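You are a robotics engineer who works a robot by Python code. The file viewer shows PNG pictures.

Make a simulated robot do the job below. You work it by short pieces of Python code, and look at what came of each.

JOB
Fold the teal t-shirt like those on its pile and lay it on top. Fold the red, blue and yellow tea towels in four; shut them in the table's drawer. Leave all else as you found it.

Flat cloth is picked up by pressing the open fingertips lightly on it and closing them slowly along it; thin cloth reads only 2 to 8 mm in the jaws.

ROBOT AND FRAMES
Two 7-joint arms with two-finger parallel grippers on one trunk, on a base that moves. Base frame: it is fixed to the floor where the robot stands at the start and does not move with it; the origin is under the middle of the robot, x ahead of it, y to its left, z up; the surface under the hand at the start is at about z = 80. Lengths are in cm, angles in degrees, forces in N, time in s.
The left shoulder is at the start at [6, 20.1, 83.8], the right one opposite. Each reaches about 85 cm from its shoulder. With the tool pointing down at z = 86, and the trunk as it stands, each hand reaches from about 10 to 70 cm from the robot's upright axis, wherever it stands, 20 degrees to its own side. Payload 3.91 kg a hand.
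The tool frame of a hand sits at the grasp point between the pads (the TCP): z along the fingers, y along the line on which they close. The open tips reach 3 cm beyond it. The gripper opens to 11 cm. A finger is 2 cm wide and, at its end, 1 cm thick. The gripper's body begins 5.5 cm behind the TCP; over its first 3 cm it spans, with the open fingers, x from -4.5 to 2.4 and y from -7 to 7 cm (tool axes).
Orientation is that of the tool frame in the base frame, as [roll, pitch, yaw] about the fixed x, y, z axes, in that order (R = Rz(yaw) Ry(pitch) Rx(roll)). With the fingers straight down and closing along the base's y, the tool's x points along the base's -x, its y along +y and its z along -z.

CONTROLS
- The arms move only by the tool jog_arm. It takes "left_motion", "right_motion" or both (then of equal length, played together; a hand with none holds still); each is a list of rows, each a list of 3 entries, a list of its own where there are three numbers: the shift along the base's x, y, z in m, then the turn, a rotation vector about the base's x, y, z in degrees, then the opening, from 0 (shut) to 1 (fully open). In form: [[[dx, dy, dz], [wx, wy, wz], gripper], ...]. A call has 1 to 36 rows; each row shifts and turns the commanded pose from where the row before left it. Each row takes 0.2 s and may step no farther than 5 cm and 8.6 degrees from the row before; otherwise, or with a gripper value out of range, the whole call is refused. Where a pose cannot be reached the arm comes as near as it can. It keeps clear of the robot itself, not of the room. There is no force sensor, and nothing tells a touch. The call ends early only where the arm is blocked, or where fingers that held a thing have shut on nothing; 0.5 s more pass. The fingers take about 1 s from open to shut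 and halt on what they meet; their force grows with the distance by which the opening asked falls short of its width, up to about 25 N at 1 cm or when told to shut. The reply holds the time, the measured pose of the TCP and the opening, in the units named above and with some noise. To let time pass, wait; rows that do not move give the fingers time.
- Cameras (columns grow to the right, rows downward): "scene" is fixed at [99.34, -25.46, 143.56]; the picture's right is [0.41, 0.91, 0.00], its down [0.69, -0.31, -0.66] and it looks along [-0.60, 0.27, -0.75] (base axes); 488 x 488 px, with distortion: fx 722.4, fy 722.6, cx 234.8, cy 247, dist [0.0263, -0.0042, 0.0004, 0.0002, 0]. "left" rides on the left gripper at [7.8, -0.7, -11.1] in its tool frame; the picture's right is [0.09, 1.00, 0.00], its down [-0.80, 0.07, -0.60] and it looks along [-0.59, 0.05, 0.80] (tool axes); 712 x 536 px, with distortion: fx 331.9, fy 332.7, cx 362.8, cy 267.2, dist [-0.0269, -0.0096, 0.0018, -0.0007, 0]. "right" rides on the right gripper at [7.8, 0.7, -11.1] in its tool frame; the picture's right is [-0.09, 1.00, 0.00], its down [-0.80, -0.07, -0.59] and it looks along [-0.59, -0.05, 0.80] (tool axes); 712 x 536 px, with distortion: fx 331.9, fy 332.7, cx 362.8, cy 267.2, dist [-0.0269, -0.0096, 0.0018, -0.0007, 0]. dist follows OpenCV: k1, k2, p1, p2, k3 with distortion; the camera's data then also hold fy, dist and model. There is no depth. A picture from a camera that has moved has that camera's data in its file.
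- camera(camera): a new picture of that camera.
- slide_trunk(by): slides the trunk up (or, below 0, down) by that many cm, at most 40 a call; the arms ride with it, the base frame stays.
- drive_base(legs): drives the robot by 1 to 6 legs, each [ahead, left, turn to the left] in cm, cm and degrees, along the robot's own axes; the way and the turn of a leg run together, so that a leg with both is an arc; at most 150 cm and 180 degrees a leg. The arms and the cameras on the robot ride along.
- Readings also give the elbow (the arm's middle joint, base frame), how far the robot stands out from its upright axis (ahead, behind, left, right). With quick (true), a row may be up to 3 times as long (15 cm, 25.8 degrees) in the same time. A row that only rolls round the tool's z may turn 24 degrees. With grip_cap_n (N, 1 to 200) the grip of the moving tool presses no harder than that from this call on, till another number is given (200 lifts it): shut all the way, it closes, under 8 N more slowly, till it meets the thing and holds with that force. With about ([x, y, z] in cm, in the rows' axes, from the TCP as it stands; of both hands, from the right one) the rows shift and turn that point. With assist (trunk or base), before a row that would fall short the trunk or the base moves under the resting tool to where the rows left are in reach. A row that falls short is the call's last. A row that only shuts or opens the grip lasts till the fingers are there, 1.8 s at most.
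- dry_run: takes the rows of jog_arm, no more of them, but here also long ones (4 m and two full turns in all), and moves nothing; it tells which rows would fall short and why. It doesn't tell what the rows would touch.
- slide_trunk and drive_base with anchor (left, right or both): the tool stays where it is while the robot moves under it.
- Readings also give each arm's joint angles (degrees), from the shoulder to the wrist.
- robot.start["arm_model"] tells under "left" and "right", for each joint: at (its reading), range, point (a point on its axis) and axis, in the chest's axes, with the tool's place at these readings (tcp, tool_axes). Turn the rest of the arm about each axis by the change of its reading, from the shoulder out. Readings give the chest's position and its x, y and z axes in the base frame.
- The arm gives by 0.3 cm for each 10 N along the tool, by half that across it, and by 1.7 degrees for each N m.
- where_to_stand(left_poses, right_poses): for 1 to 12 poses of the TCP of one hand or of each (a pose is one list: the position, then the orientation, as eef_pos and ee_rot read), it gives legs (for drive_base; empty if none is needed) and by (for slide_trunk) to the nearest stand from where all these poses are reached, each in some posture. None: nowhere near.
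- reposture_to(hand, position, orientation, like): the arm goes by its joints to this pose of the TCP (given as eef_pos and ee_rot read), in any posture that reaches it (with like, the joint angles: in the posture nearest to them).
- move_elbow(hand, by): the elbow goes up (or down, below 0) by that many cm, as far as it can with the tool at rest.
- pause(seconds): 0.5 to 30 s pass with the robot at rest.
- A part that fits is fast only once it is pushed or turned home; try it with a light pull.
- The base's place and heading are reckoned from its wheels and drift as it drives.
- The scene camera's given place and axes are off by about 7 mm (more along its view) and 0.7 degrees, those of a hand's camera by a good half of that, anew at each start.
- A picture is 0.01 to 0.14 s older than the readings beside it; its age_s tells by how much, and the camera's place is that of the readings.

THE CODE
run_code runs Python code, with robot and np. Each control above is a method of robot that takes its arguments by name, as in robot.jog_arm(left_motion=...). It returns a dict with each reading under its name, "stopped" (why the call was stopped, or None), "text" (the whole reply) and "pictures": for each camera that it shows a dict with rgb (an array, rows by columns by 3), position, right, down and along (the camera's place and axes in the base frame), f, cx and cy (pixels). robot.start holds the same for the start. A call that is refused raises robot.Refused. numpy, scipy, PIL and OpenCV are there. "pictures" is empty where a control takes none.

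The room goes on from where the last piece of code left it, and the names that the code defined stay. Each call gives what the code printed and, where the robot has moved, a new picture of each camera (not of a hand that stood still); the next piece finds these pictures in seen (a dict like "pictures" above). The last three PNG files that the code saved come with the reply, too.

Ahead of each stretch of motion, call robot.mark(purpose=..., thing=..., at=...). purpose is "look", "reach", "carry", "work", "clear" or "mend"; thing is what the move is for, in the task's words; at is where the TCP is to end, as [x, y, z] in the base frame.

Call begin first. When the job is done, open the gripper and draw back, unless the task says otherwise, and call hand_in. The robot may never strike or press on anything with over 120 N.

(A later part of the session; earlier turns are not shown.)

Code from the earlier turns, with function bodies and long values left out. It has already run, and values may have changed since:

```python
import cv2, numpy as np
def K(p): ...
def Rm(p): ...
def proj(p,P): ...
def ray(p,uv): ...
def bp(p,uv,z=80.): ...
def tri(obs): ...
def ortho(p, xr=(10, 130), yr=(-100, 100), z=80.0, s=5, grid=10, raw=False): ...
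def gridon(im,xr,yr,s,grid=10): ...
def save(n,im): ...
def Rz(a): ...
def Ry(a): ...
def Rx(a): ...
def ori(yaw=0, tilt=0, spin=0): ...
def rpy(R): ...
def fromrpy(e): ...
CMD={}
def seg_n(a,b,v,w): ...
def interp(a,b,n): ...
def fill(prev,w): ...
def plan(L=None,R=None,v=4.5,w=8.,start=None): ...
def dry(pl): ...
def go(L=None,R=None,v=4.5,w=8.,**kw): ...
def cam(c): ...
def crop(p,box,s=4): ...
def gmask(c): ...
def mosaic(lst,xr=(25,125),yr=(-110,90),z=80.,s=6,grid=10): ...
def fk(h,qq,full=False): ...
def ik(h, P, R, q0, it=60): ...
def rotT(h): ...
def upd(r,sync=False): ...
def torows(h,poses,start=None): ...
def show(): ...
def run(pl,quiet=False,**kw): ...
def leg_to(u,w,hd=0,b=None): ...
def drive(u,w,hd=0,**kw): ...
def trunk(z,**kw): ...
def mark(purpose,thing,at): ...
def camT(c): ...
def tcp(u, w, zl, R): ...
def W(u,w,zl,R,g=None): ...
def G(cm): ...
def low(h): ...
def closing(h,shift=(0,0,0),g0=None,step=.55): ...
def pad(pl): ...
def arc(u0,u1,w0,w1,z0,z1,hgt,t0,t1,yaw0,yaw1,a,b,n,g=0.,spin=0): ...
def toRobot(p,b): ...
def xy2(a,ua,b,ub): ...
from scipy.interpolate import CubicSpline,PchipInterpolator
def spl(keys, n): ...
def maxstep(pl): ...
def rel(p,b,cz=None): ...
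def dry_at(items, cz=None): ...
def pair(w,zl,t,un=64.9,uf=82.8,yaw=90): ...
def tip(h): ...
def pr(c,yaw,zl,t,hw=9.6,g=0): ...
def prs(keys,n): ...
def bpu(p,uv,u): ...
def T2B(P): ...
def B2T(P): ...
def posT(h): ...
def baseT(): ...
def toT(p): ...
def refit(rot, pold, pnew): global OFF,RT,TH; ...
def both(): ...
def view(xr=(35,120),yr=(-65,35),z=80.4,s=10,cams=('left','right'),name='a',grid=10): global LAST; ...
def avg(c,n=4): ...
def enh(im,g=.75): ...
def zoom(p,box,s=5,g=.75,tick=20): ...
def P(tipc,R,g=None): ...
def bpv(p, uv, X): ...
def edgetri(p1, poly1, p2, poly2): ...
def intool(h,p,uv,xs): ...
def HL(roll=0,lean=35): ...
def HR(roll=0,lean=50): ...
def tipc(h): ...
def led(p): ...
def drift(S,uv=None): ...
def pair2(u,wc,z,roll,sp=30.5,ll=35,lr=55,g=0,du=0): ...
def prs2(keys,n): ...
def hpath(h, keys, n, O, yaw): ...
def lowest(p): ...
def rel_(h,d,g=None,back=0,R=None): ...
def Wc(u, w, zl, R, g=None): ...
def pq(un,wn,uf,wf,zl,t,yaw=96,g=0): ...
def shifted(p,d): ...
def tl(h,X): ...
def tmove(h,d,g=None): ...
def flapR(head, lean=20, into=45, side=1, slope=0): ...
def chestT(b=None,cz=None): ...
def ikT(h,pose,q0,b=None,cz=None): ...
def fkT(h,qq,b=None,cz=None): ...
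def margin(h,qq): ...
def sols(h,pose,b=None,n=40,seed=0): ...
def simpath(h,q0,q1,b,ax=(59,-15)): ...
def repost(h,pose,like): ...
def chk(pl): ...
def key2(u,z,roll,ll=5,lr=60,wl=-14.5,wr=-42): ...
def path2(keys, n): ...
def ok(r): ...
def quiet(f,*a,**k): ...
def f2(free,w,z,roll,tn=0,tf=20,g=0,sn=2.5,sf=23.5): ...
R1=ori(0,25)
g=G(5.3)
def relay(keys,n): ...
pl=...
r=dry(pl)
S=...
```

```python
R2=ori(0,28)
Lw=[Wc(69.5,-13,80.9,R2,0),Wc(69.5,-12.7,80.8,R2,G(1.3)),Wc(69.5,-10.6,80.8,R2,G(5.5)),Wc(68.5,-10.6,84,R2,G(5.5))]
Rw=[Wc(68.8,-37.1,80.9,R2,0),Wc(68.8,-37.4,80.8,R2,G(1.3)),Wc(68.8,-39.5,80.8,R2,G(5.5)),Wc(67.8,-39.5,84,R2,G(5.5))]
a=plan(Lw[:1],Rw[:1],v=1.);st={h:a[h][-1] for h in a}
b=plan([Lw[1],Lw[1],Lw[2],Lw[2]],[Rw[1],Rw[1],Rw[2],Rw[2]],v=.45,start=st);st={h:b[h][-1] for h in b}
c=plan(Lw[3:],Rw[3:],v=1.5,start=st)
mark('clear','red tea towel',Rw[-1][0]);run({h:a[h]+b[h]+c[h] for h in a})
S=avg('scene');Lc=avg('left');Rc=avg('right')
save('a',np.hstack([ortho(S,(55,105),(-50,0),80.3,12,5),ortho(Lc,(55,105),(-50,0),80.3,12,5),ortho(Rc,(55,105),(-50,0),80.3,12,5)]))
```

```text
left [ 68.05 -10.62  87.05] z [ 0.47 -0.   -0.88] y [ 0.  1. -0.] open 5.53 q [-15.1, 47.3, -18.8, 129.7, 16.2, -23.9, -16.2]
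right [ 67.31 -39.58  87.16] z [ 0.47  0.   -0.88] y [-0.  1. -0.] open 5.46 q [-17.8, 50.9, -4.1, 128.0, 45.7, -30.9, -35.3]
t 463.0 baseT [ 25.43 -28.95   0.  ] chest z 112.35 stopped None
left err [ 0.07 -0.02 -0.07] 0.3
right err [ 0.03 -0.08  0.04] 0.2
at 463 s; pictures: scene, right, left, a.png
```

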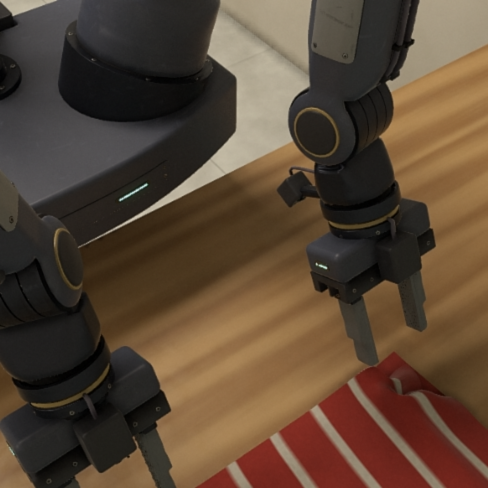

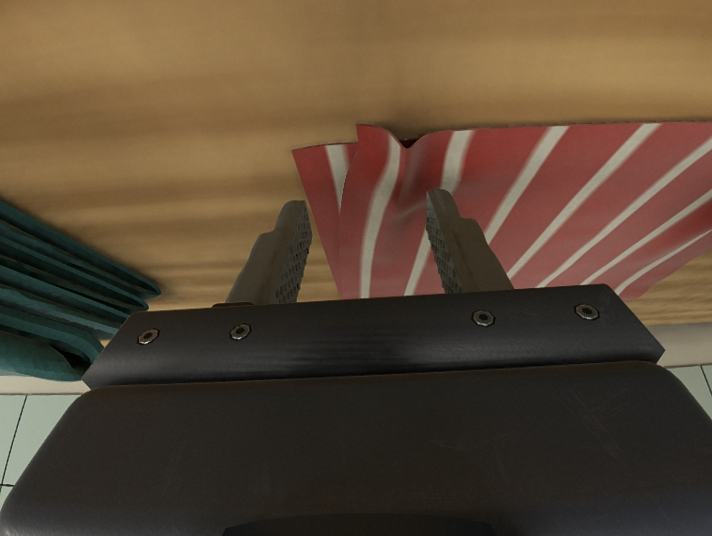

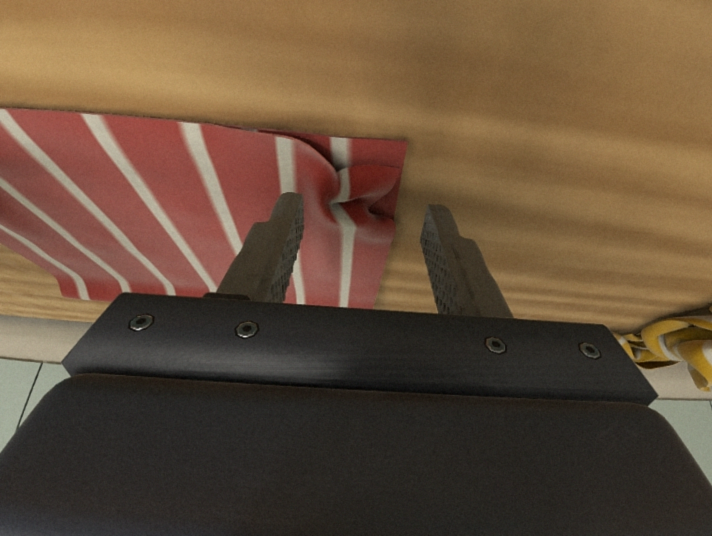

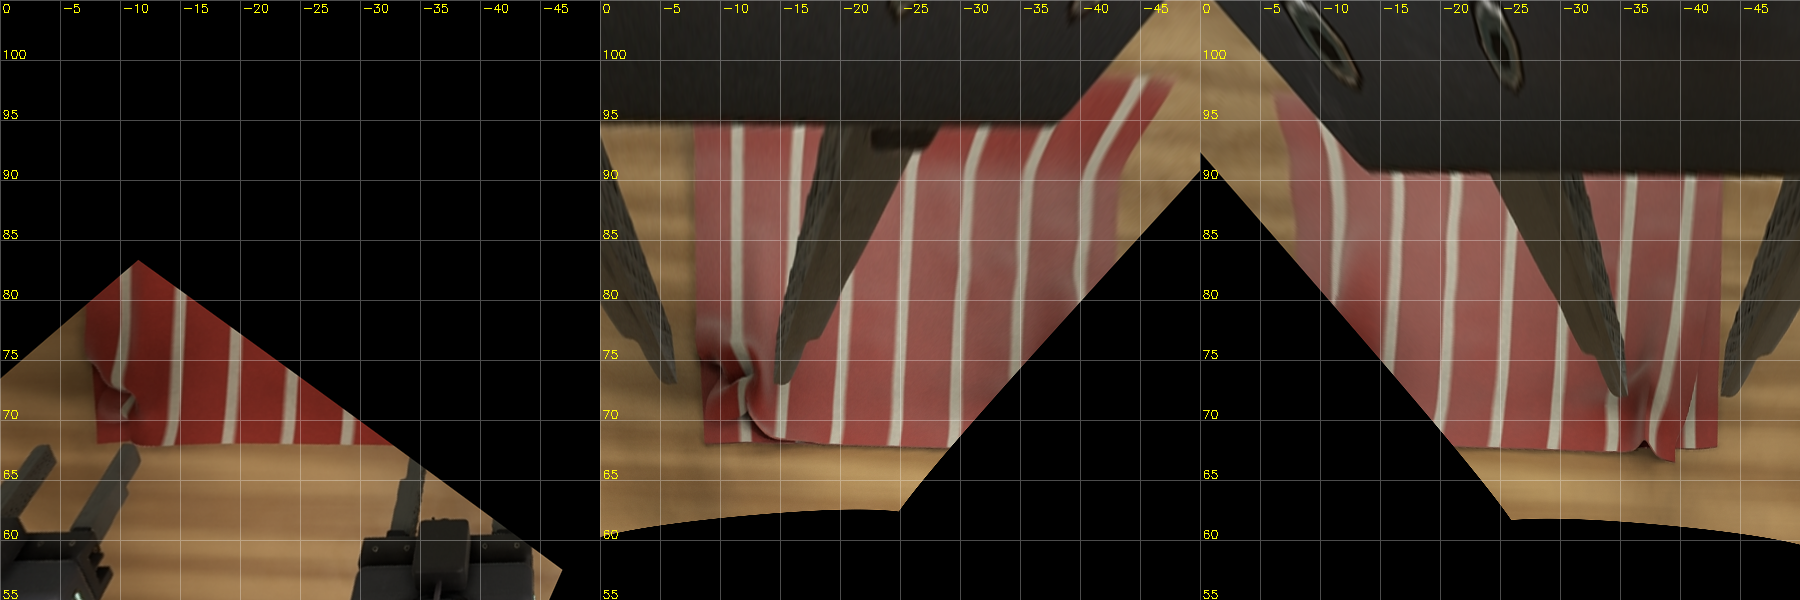

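```python
g=G(8)
Lw=[Wc(73.5,-10.6,82.2,R2,g),Wc(73.5,-10.6,80.48,R2,g),Wc(68.3,-3.8,80.45,R2,g),Wc(68.5,-3.8,83.5,R2,g)]
Rw=[Wc(68.6,-38.2,82.2,R2,g),Wc(68.6,-38.2,80.42,R2,g),Wc(68.4,-45.8,80.38,R2,g),Wc(69,-45.8,83.5,R2,g)]
mark('mend','red tea towel',Rw[2][0])
go(Lw,Rw,v=[2.5,.9,1.1,1.6])
S=avg('scene');Lc=avg('left');Rc=avg('right')
save('a',np.hstack([ortho(S,(55,105),(-50,0),80.3,12,5),ortho(Lc,(55,105),(-50,0),80.3,12,5),ortho(Rc,(55,105),(-50,0),80.3,12,5)]))
```

```text
left [67.98 -3.72 86.59] z [ 0.47 -0.   -0.88] y [ 0.  1. -0.] open 7.94 q [0.8, 42.9, -16.9, 128.6, 2.4, -22.0, -17.7]
right [ 68.49 -45.91  86.7 ] z [ 0.47 -0.   -0.88] y [-0.  1. -0.] open 7.94 q [-6.6, 47.5, -6.4, 128.2, 33.0, -27.5, -35.4]
t 466.4 baseT [ 25.43 -28.96   0.  ] chest z 112.41 stopped None
left err [ 0.01  0.08 -0.03] 0.3
right err [ 0.01 -0.11  0.08] 0.3
at 466 s; pictures: scene, right, left, a.png
```

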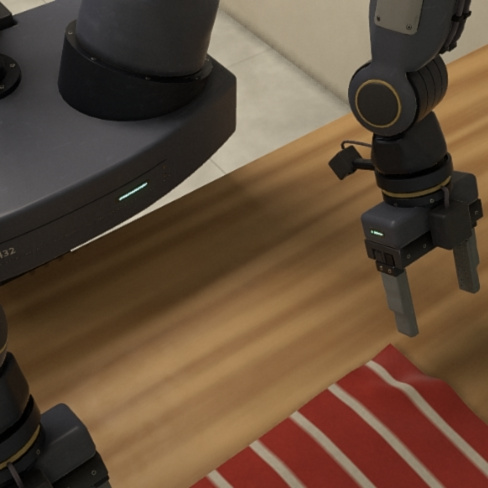

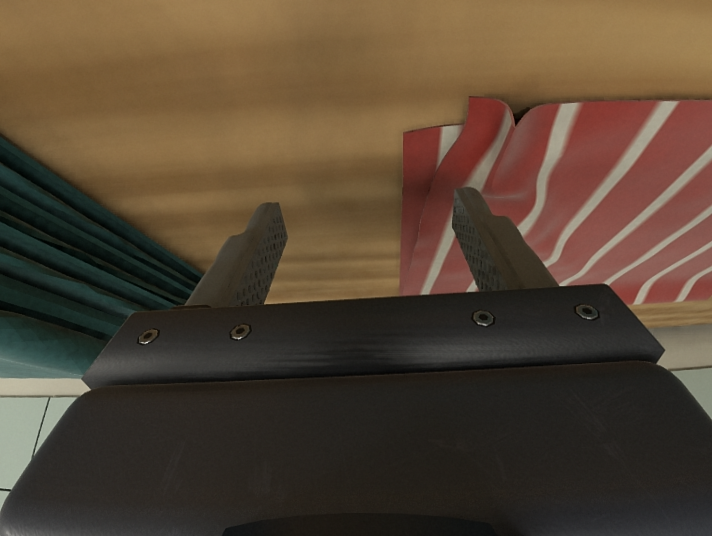

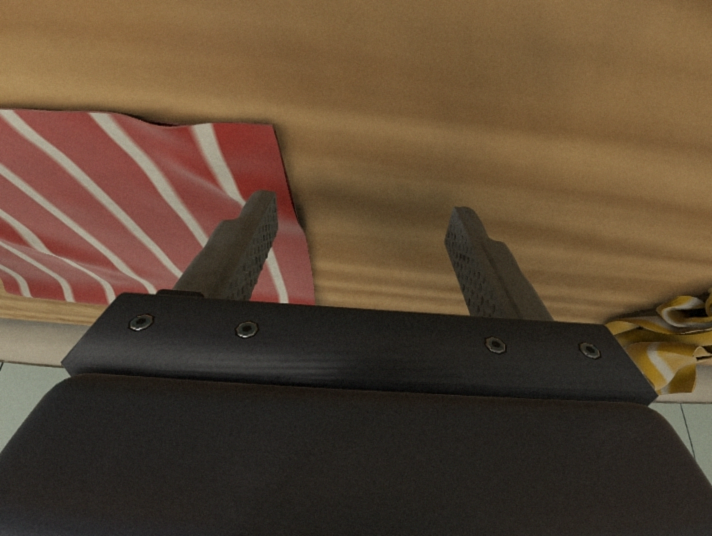

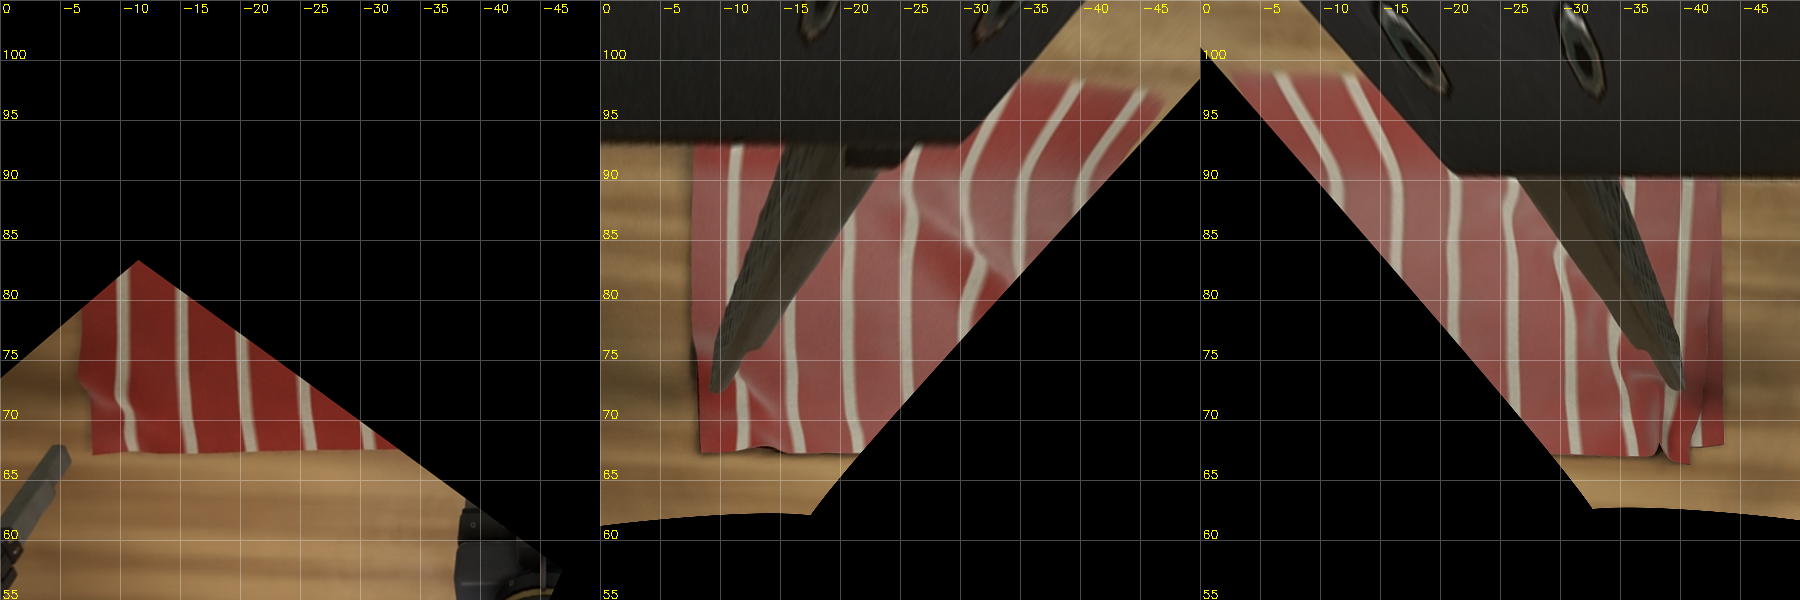

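```python
RN,RF=ori(0,35),ori(0,30);g=G(6)
def f2c(un,uf,wn,wf,z,roll,g=0):
    return Wc(un,wn,z,Rx(roll)@RN,g) if roll==0 else P((un+.8,wn,z+.55),Rx(roll)@RN,g), Wc(uf,wf,z,Rx(roll)@RF,g) if roll==0 else P((uf+.85,wf,z+.5),Rx(roll)@RF,g)
Lw=[Wc(68.6,-8,85,ori(0,32),G(7)),Wc(69,-12.2,83,RN,g)]
Rw=[Wc(83,-30,87,RF,G(7)),Wc(90.3,-12,84,RF,g)]
pl=plan(Lw,Rw,v=4.2);r=dry(pl)
k=[(-15,80,0),(-16,85,4),(-18,89,10),(-22,92,17),(-26,93,25),(-30,92,33),(-34,89,40),(-36,86,46),(-37.5,82.5,55)]
full={'left':Lw+[f2c(69,90.3,w,w,z,ro)[0] for w,z,ro in k],'right':Rw+[f2c(69,90.3,w,w,z,ro)[1] for w,z,ro in k]}
r2=dry(full);print(lowest(full['left'][-1]),lowest(full['right'][-1]))
```

```text
dry 11 rows step 1 : every row is in reach
dry 11 rows step 1 : every row is in reach
80.5 80.8
at 466 s; pictures: scene
```

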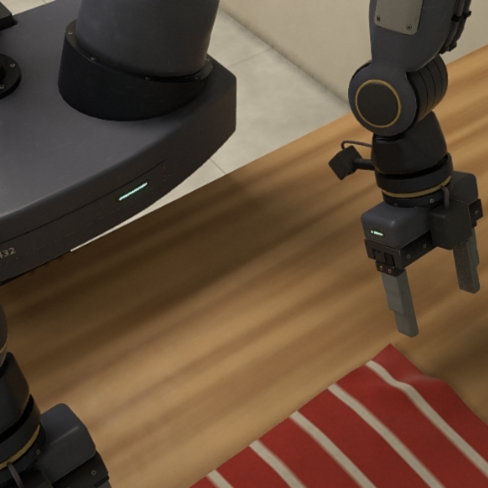

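```python
mark('reach','red tea towel',Rw[-1][0]);run(pl)
Lc=avg('left');Rc=avg('right')
save('a',np.hstack([ortho(Lc,(62,82),(-24,0),80.3,30,2),ortho(Rc,(80,100),(-24,0),80.3,30,2)]))
```

```text
left [ 68.2  -12.09  86.02] z [ 0.57 -0.   -0.82] y [ 0.  1. -0.] open 6.16 q [-11.9, 52.2, -12.9, 131.6, 16.6, -38.4, -15.6]
right [ 89.73 -12.1   87.07] z [ 0.5  -0.   -0.87] y [-0.  1. -0.] open 5.95 q [-54.2, 104.4, -74.5, 41.4, 55.5, 45.7, 23.8]
t 469.7 baseT [ 25.43 -28.95   0.  ] chest z 112.34 stopped None
left err [ 0.1   0.11 -0.01] 0.3
right err [ 0.06 -0.1  -0.03] 0.1
at 470 s; pictures: scene, right, left, a.png
```

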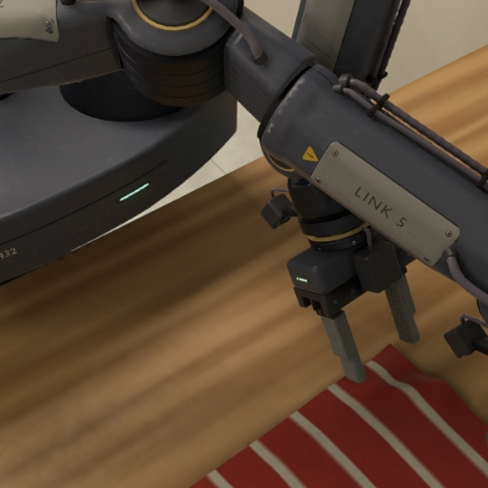

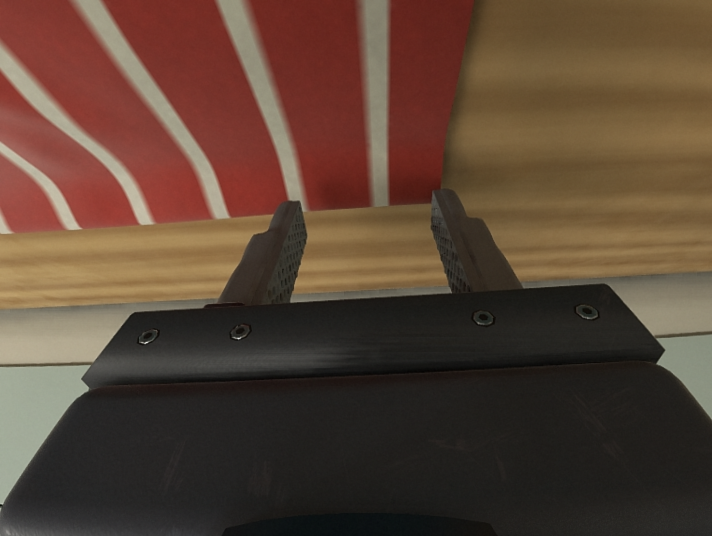

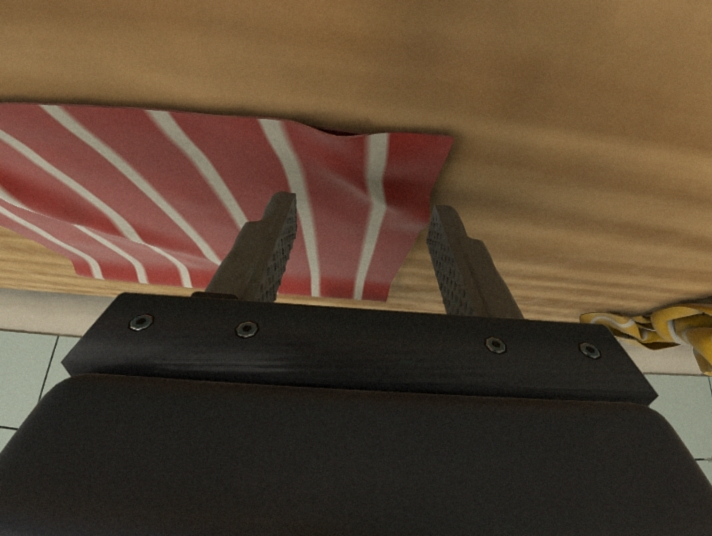

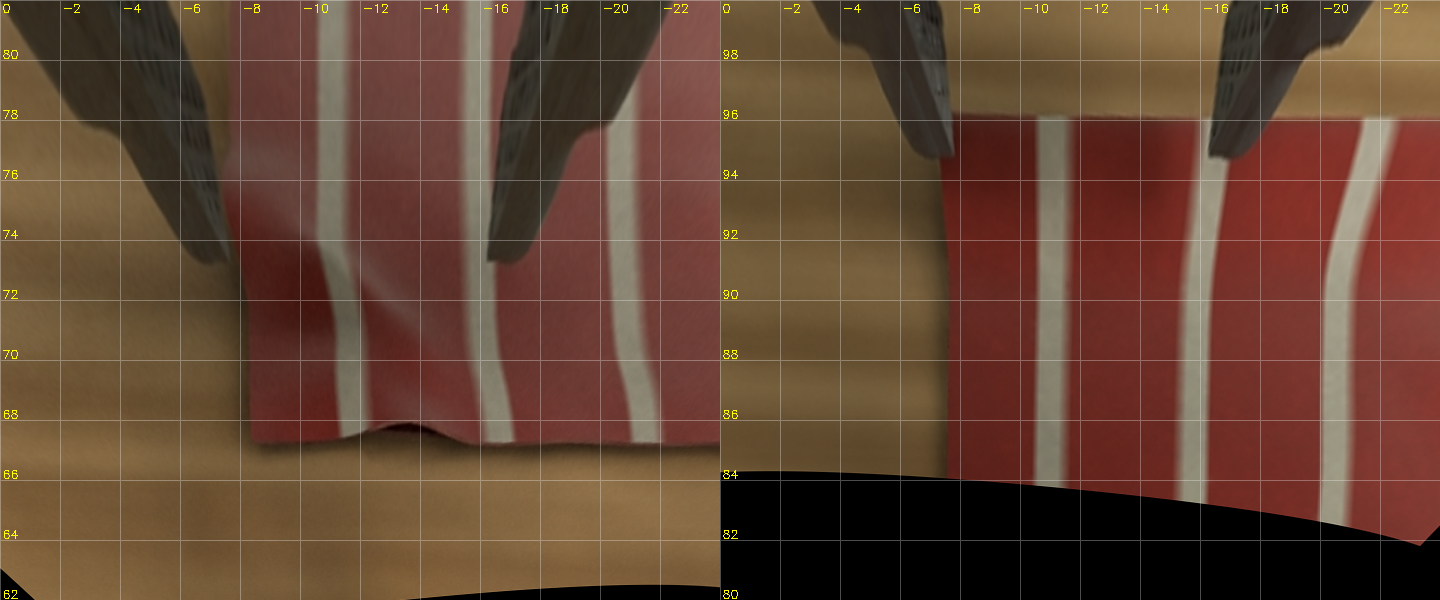

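```python
g=G(5.8)
go([Wc(69.3,-12.8,81,RN,g),Wc(69.3,-12.8,79.95,RN,g)],[Wc(90.3,-12.8,81,RF,g),Wc(90.3,-12.8,79.97,RF,g)],v=[1.2,.5]);print(low('left'),low('right'))
run(pad({'left':closing('left',(0,-2.7,0)),'right':closing('right',(0,-2.7,0))}))
```

```text
left [ 68.49 -12.8   83.22] z [ 0.58 -0.   -0.82] y [ 0.  1. -0.] open 5.74 q [-6.0, 58.5, -7.4, 128.7, 17.8, -44.0, -19.3]
right [ 89.74 -12.83  83.29] z [ 0.5   0.   -0.86] y [-0.  1.  0.] open 5.56 q [-52.3, 107.8, -73.6, 40.6, 56.3, 41.9, 24.0]
t 471.8 baseT [ 25.43 -28.95   0.  ] chest z 112.48 stopped None
left err [0.09 0.   0.24] 0.4
right err [ 0.07 -0.03  0.22] 0.3
80.2 80.19
left [ 68.52 -15.32  83.2 ] z [ 0.58 -0.   -0.82] y [-0.  1. -0.] open 1.33 q [6.2, 60.7, 10.8, 127.8, 30.0, -51.6, -38.3]
right [ 89.68 -15.44  83.3 ] z [ 0.5   0.   -0.86] y [-0.  1.  0.] open 0.53 q [-53.4, 105.5, -70.4, 47.9, 57.9, 38.4, 17.2]
t 474.7 baseT [ 25.43 -28.95   0.  ] chest z 112.4 stopped None
left err [0.12 0.18 0.22] 0.5
right err [0.01 0.06 0.23] 0.3
at 475 s; pictures: scene, right, left
```

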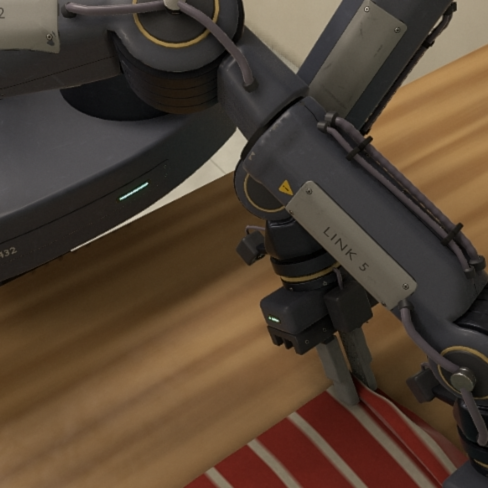

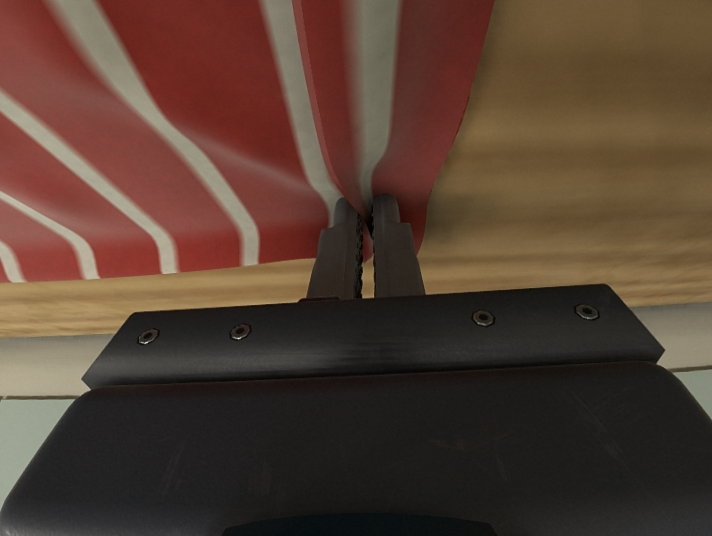

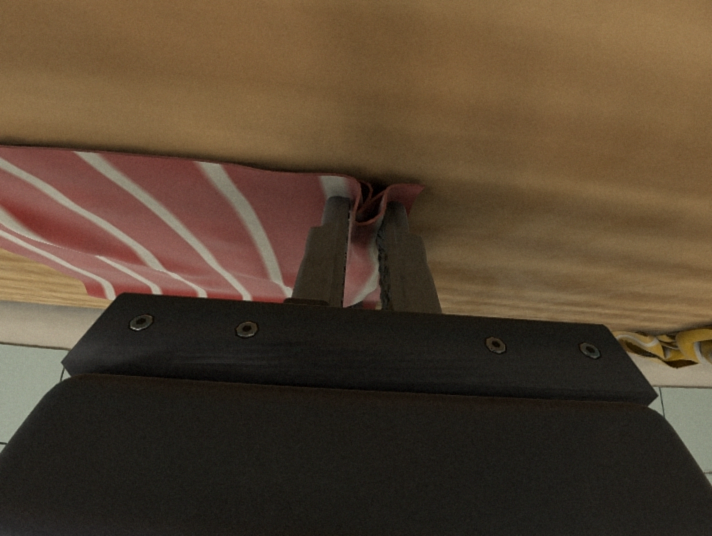

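```python
r=robot.camera(camera='left');print(r.get('left_opening'),r.get('right_opening'))
Lc=avg('left');save('a',zoom(Lc,(300,150,450,320),6))
```

```text
None None
at 475 s; pictures: a.png
```

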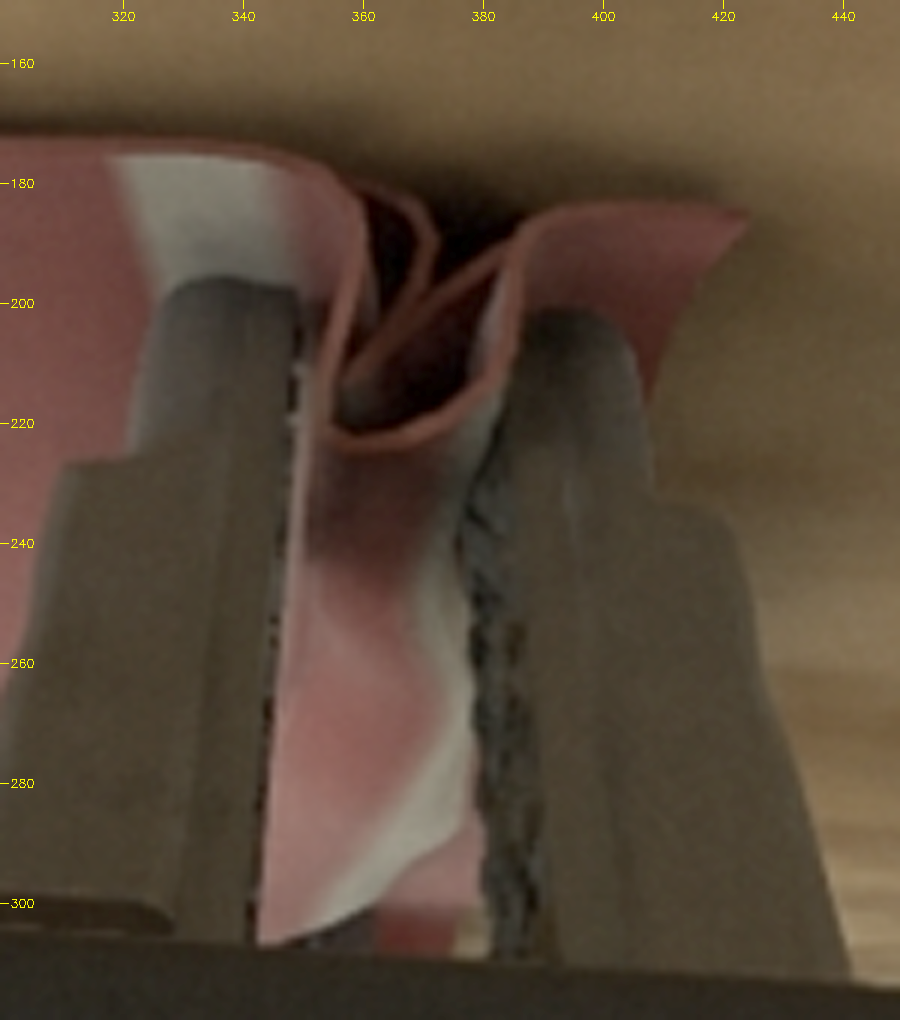

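```python
mark('work','red tea towel',CMD['right'][0]+[0,-22,2])
go([rel_('left',(0,0,.5)),rel_('left',(0,0,.5)),rel_('left',(0,0,.5))],[rel_('right',(0,0,.5))]*3,v=.25)
Lc=avg('left');save('a',zoom(Lc,(300,150,450,320),6))
```

```text
left [ 68.45 -15.42  83.42] z [ 0.58 -0.   -0.82] y [-0.    1.   -0.01] open 1.29 q [5.9, 60.1, 10.9, 128.1, 30.6, -51.1, -38.5]
right [ 89.67 -15.51  83.67] z [ 0.5  -0.   -0.87] y [-0.  1. -0.] open 0.21 q [-53.6, 105.0, -70.4, 48.2, 57.6, 39.0, 17.1]
t 475.9 baseT [ 25.43 -28.96   0.  ] chest z 112.4 stopped None
left err [ 0.05  0.08 -0.06] 0.3
right err [ 0.   -0.01  0.1 ] 0.3
at 476 s; pictures: scene, right, a.png
```

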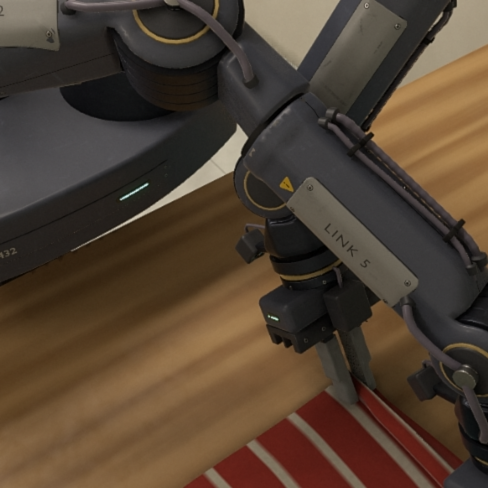

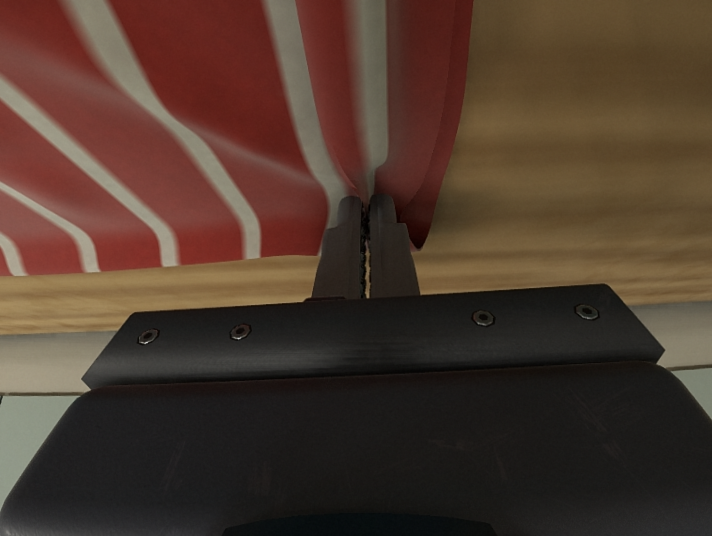

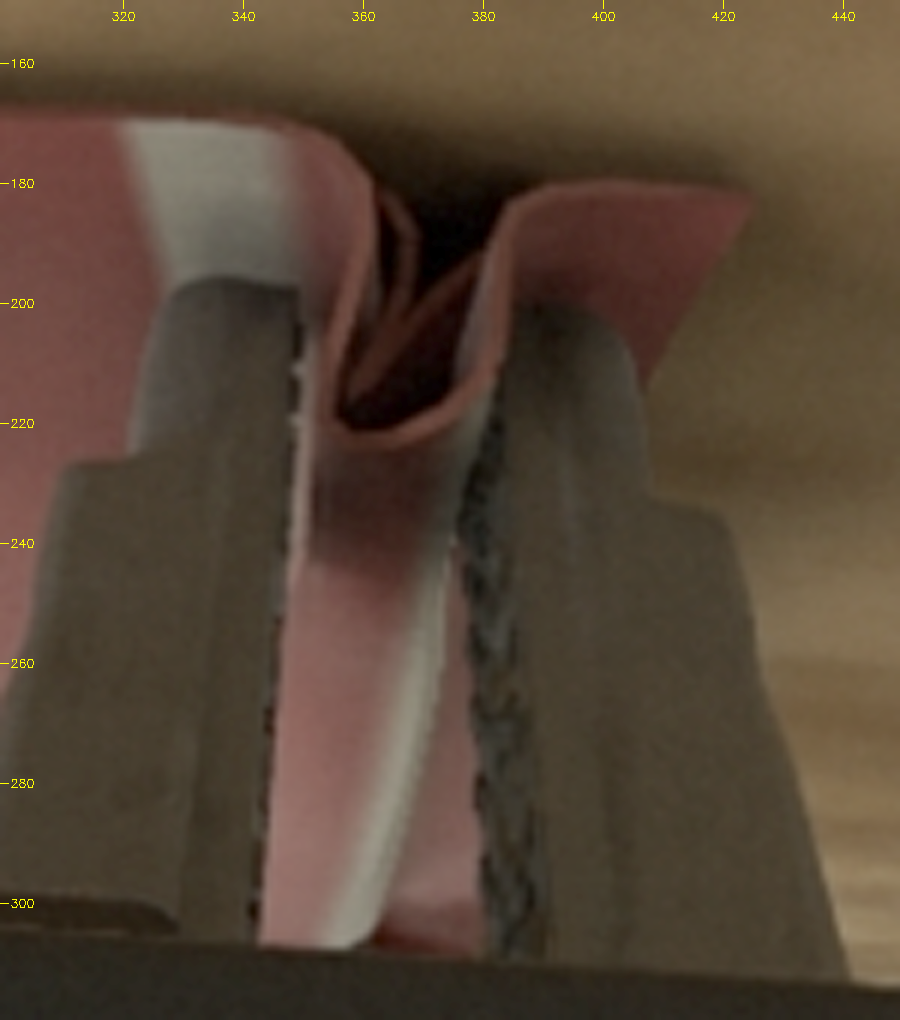

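```python
Rc=avg('right',6);save('a',zoom(Rc,(260,60,480,310),4,g=.55));S=avg('scene');save('b',zoom(S,(290,330,488,488),5))
```

```text
at 476 s; pictures: a.png, b.png
```

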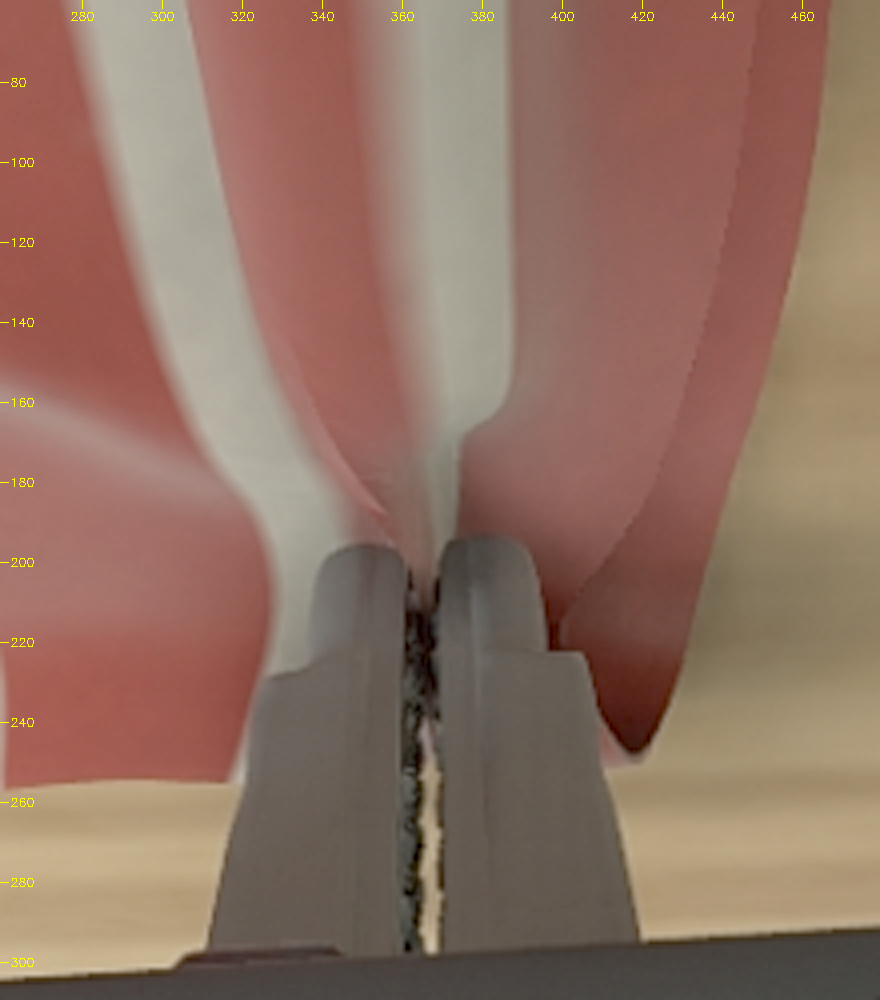

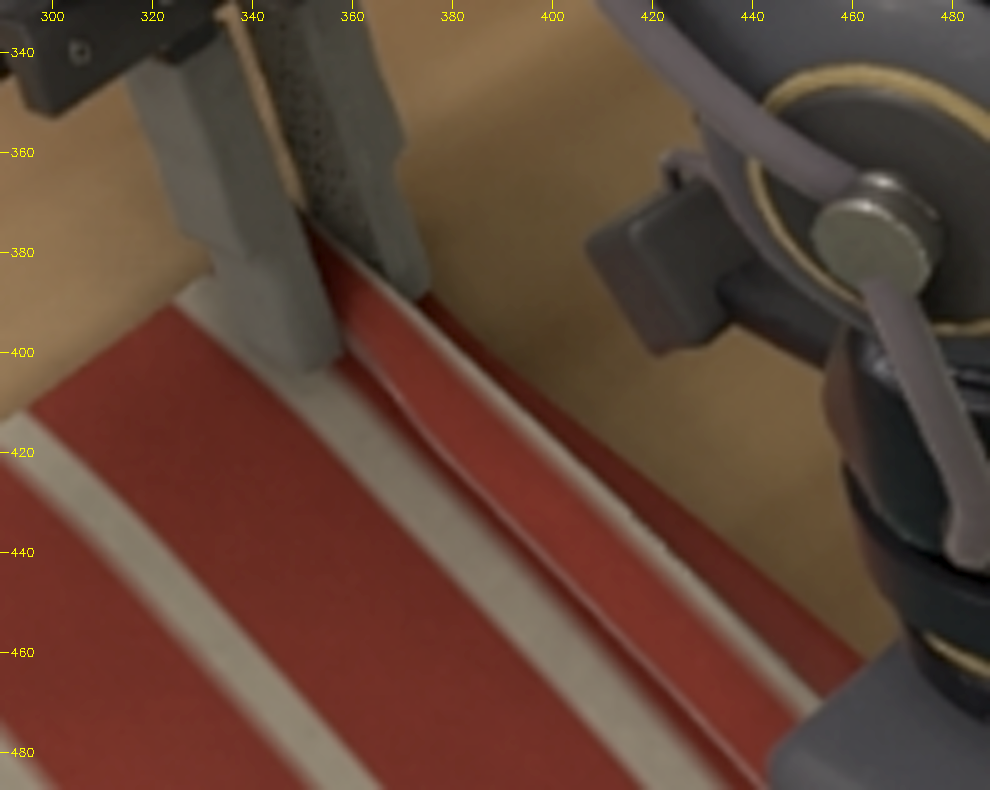

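```python
RF=ori(0,25)
pl=plan([rel_('left',(0,0,-.45)),None,None],[rel_('right',(0,.3,.3),G(2.5)),Wc(88.8,-13.8,81.2,ori(0,27),G(6)),Wc(87.2,-13.4,81.0,RF,G(6.5))],v=1.)
r=dry(pl)
if ok(r):
    mark('mend','red tea towel',pl['right'][-1][0]);run(pl)
    Rc=avg('right');save('a',ortho(Rc,(76,96),(-24,0),80.3,30,2))
```

```text
Traceback (most recent call last):
  File "code142", line 2, in <module>
    pl=plan([rel_('left',(0,0,-.45)),None,None],[rel_('right',(0,.3,.3),G(2.5)),Wc(88.8,-13.8,81.2,ori(0,27),G(6)),Wc(87.2,-13.4,81.0,RF,G(6.5))],v=1.)
  File "code3", line 39, in plan
    nx={h:fill(cur[h],W[h][i]) for h in W}
          ~~~~^^^^^^^^^^^^^^^^
  File "code3", line 32, in fill
    w=list(w)+[None]*(3-len(w))
      ~~~~^^^
TypeError: 'NoneType' object is not iterable
at 476 s; pictures: none, as the robot has not moved
```

```python
lw=rel_('left',(0,0,-.45))
pl=plan([lw,lw,lw],[rel_('right',(0,.3,.3),G(2.5)),Wc(88.8,-13.8,81.2,ori(0,27),G(6)),Wc(87.2,-13.4,81.0,RF,G(6.5))],v=1.)
r=dry(pl)
if ok(r):
    mark('mend','red tea towel',pl['right'][-1][0]);run(pl)
    Rc=avg('right');save('a',ortho(Rc,(76,96),(-24,0),80.3,30,2))
```

```text
dry 5 rows step 1 : every row is in reach
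left [ 68.47 -15.42  83.22] z [ 0.58 -0.   -0.82] y [-0.    1.   -0.01] open 1.29 q [6.0, 60.4, 10.8, 128.0, 30.3, -51.2, -38.3]
right [ 86.83 -13.47  84.21] z [ 0.42 -0.   -0.91] y [-0.  1. -0.] open 6.51 q [-55.9, 102.9, -67.1, 48.6, 54.1, 43.9, 19.6]
t 477.4 baseT [ 25.43 -28.95   0.  ] chest z 112.28 stopped None
left err [0.07 0.08 0.19] 0.4
right err [-0.01 -0.07  0.07] 0.2
at 477 s; pictures: scene, right, a.png
```

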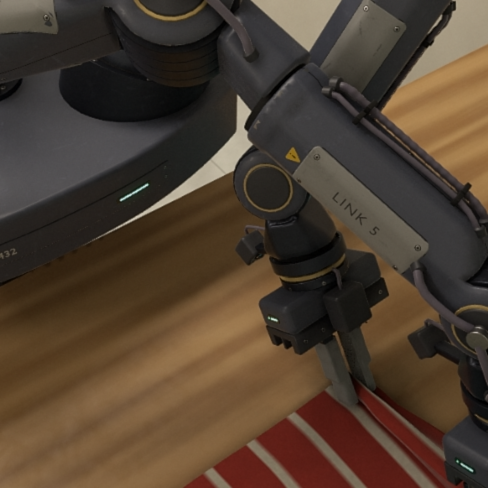

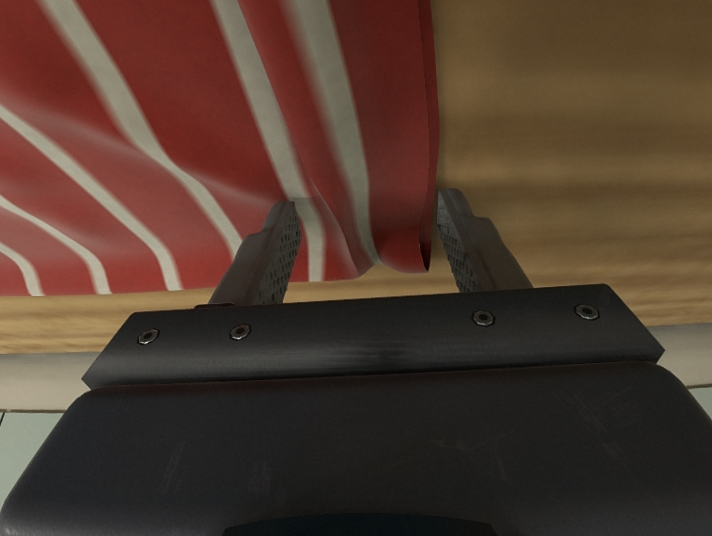

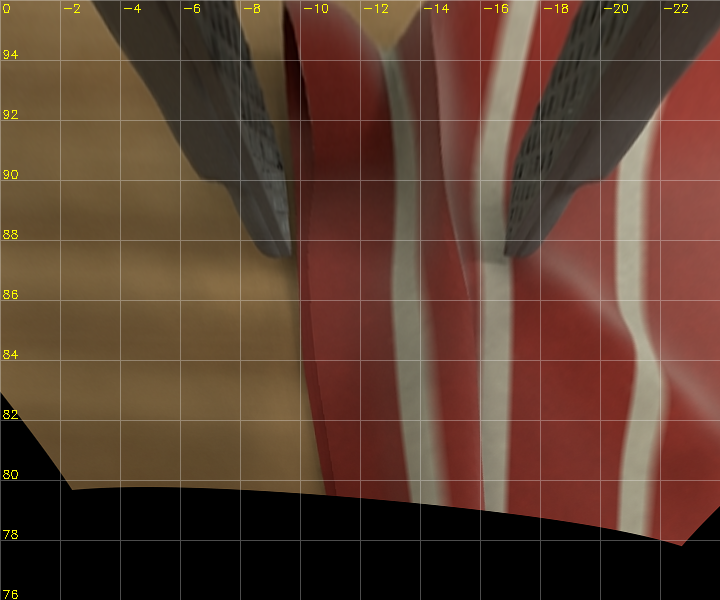

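```python
g=G(6.3)
go(None,[Wc(86.9,-14.5,80.8,RF,g),Wc(86.9,-14.5,79.88,RF,g)],v=[1,.5]);print(low('right'))
run({'right':closing('right',(0,-2.2,0))})
Rc=avg('right',6);save('a',zoom(Rc,(260,60,480,310),4,g=.55))
```

```text
left [ 68.46 -15.43  83.22] z [ 0.58 -0.   -0.82] y [-0.    1.   -0.01] open 1.29 q [6.0, 60.4, 10.8, 127.9, 30.2, -51.3, -38.3]
right [ 86.55 -14.58  83.34] z [ 0.43  0.   -0.9 ] y [-0.  1. -0.] open 6.19 q [-56.1, 102.6, -65.4, 51.6, 54.8, 41.3, 17.2]
t 478.6 baseT [ 25.43 -28.96   0.  ] chest z 112.3 stopped None
right err [ 0.01 -0.08  0.32] 0.3
80.2
left [ 68.48 -15.43  83.22] z [ 0.58 -0.   -0.82] y [-0.    1.   -0.01] open 1.29 q [6.0, 60.4, 10.8, 127.9, 30.2, -51.2, -38.3]
right [ 86.53 -16.61  83.33] z [ 0.42  0.   -0.91] y [0.   1.   0.01] open 0.56 q [-55.9, 100.4, -63.1, 56.4, 55.6, 38.4, 12.8]
t 481.0 baseT [ 25.43 -28.95   0.  ] chest z 112.29 stopped None
right err [-0.01  0.09  0.31] 0.4
at 481 s; pictures: scene, right, a.png
```

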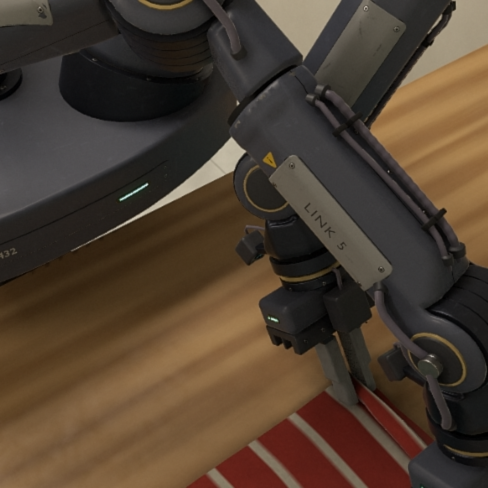

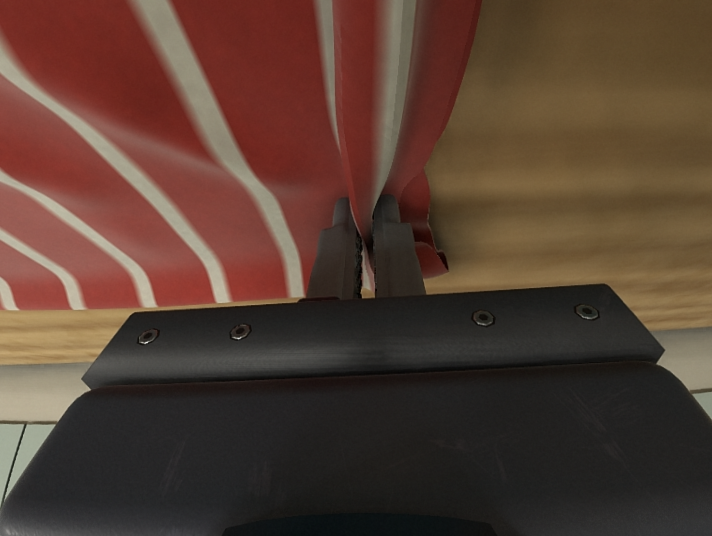

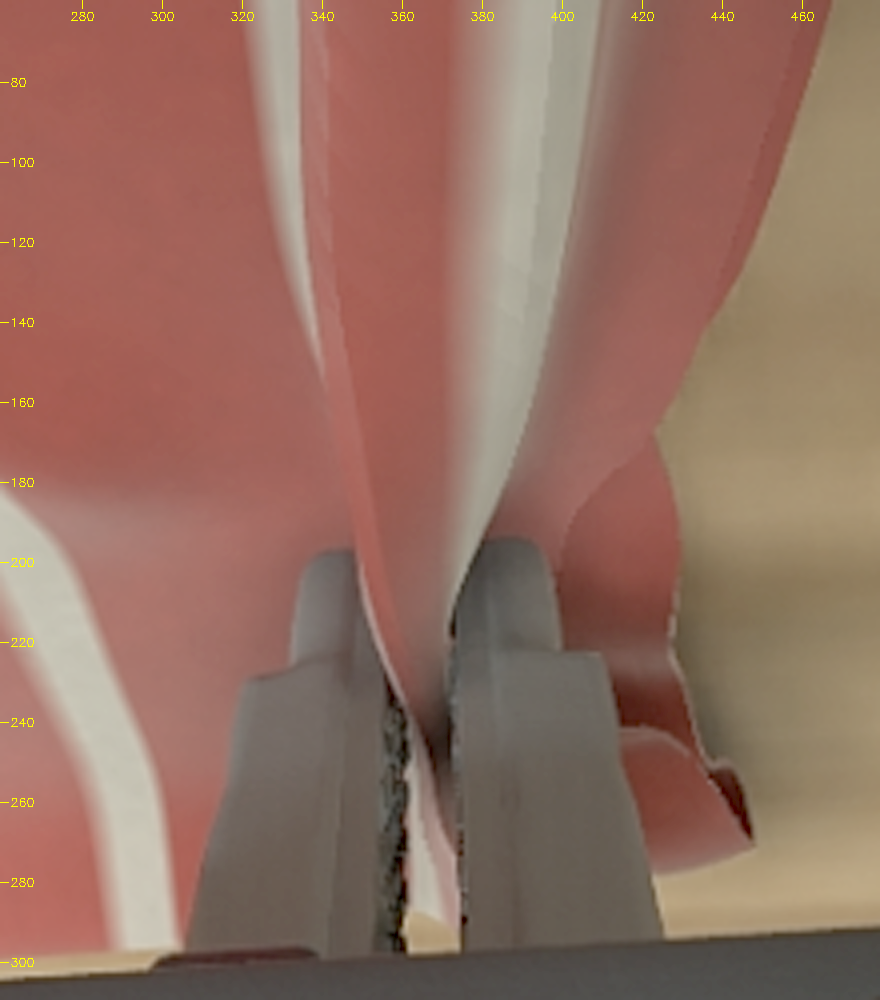

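```python
go([Wc(69.3,-15.45,80.55,RN,G(1.6)),Wc(69.3,-15.5,80.6,RN,G(3.8)),Wc(69.3,-15.5,80.6,RN,G(3.8))],None,v=.3)
Lc=avg('left');save('a',zoom(Lc,(280,130,480,320),5))
```

```text
left [ 68.48 -15.4   83.57] z [ 0.57 -0.   -0.82] y [-0.  1. -0.] open 3.81 q [5.5, 59.5, 10.8, 128.1, 31.4, -50.4, -38.9]
right [ 86.57 -16.67  83.33] z [ 0.42  0.   -0.91] y [0. 1. 0.] open 0.32 q [-55.8, 100.4, -63.3, 56.2, 55.4, 38.8, 12.9]
t 482.3 baseT [ 25.43 -28.96   0.  ] chest z 112.28 stopped None
left err [ 0.08  0.1  -0.06] 0.2
at 482 s; pictures: scene, left, a.png
```

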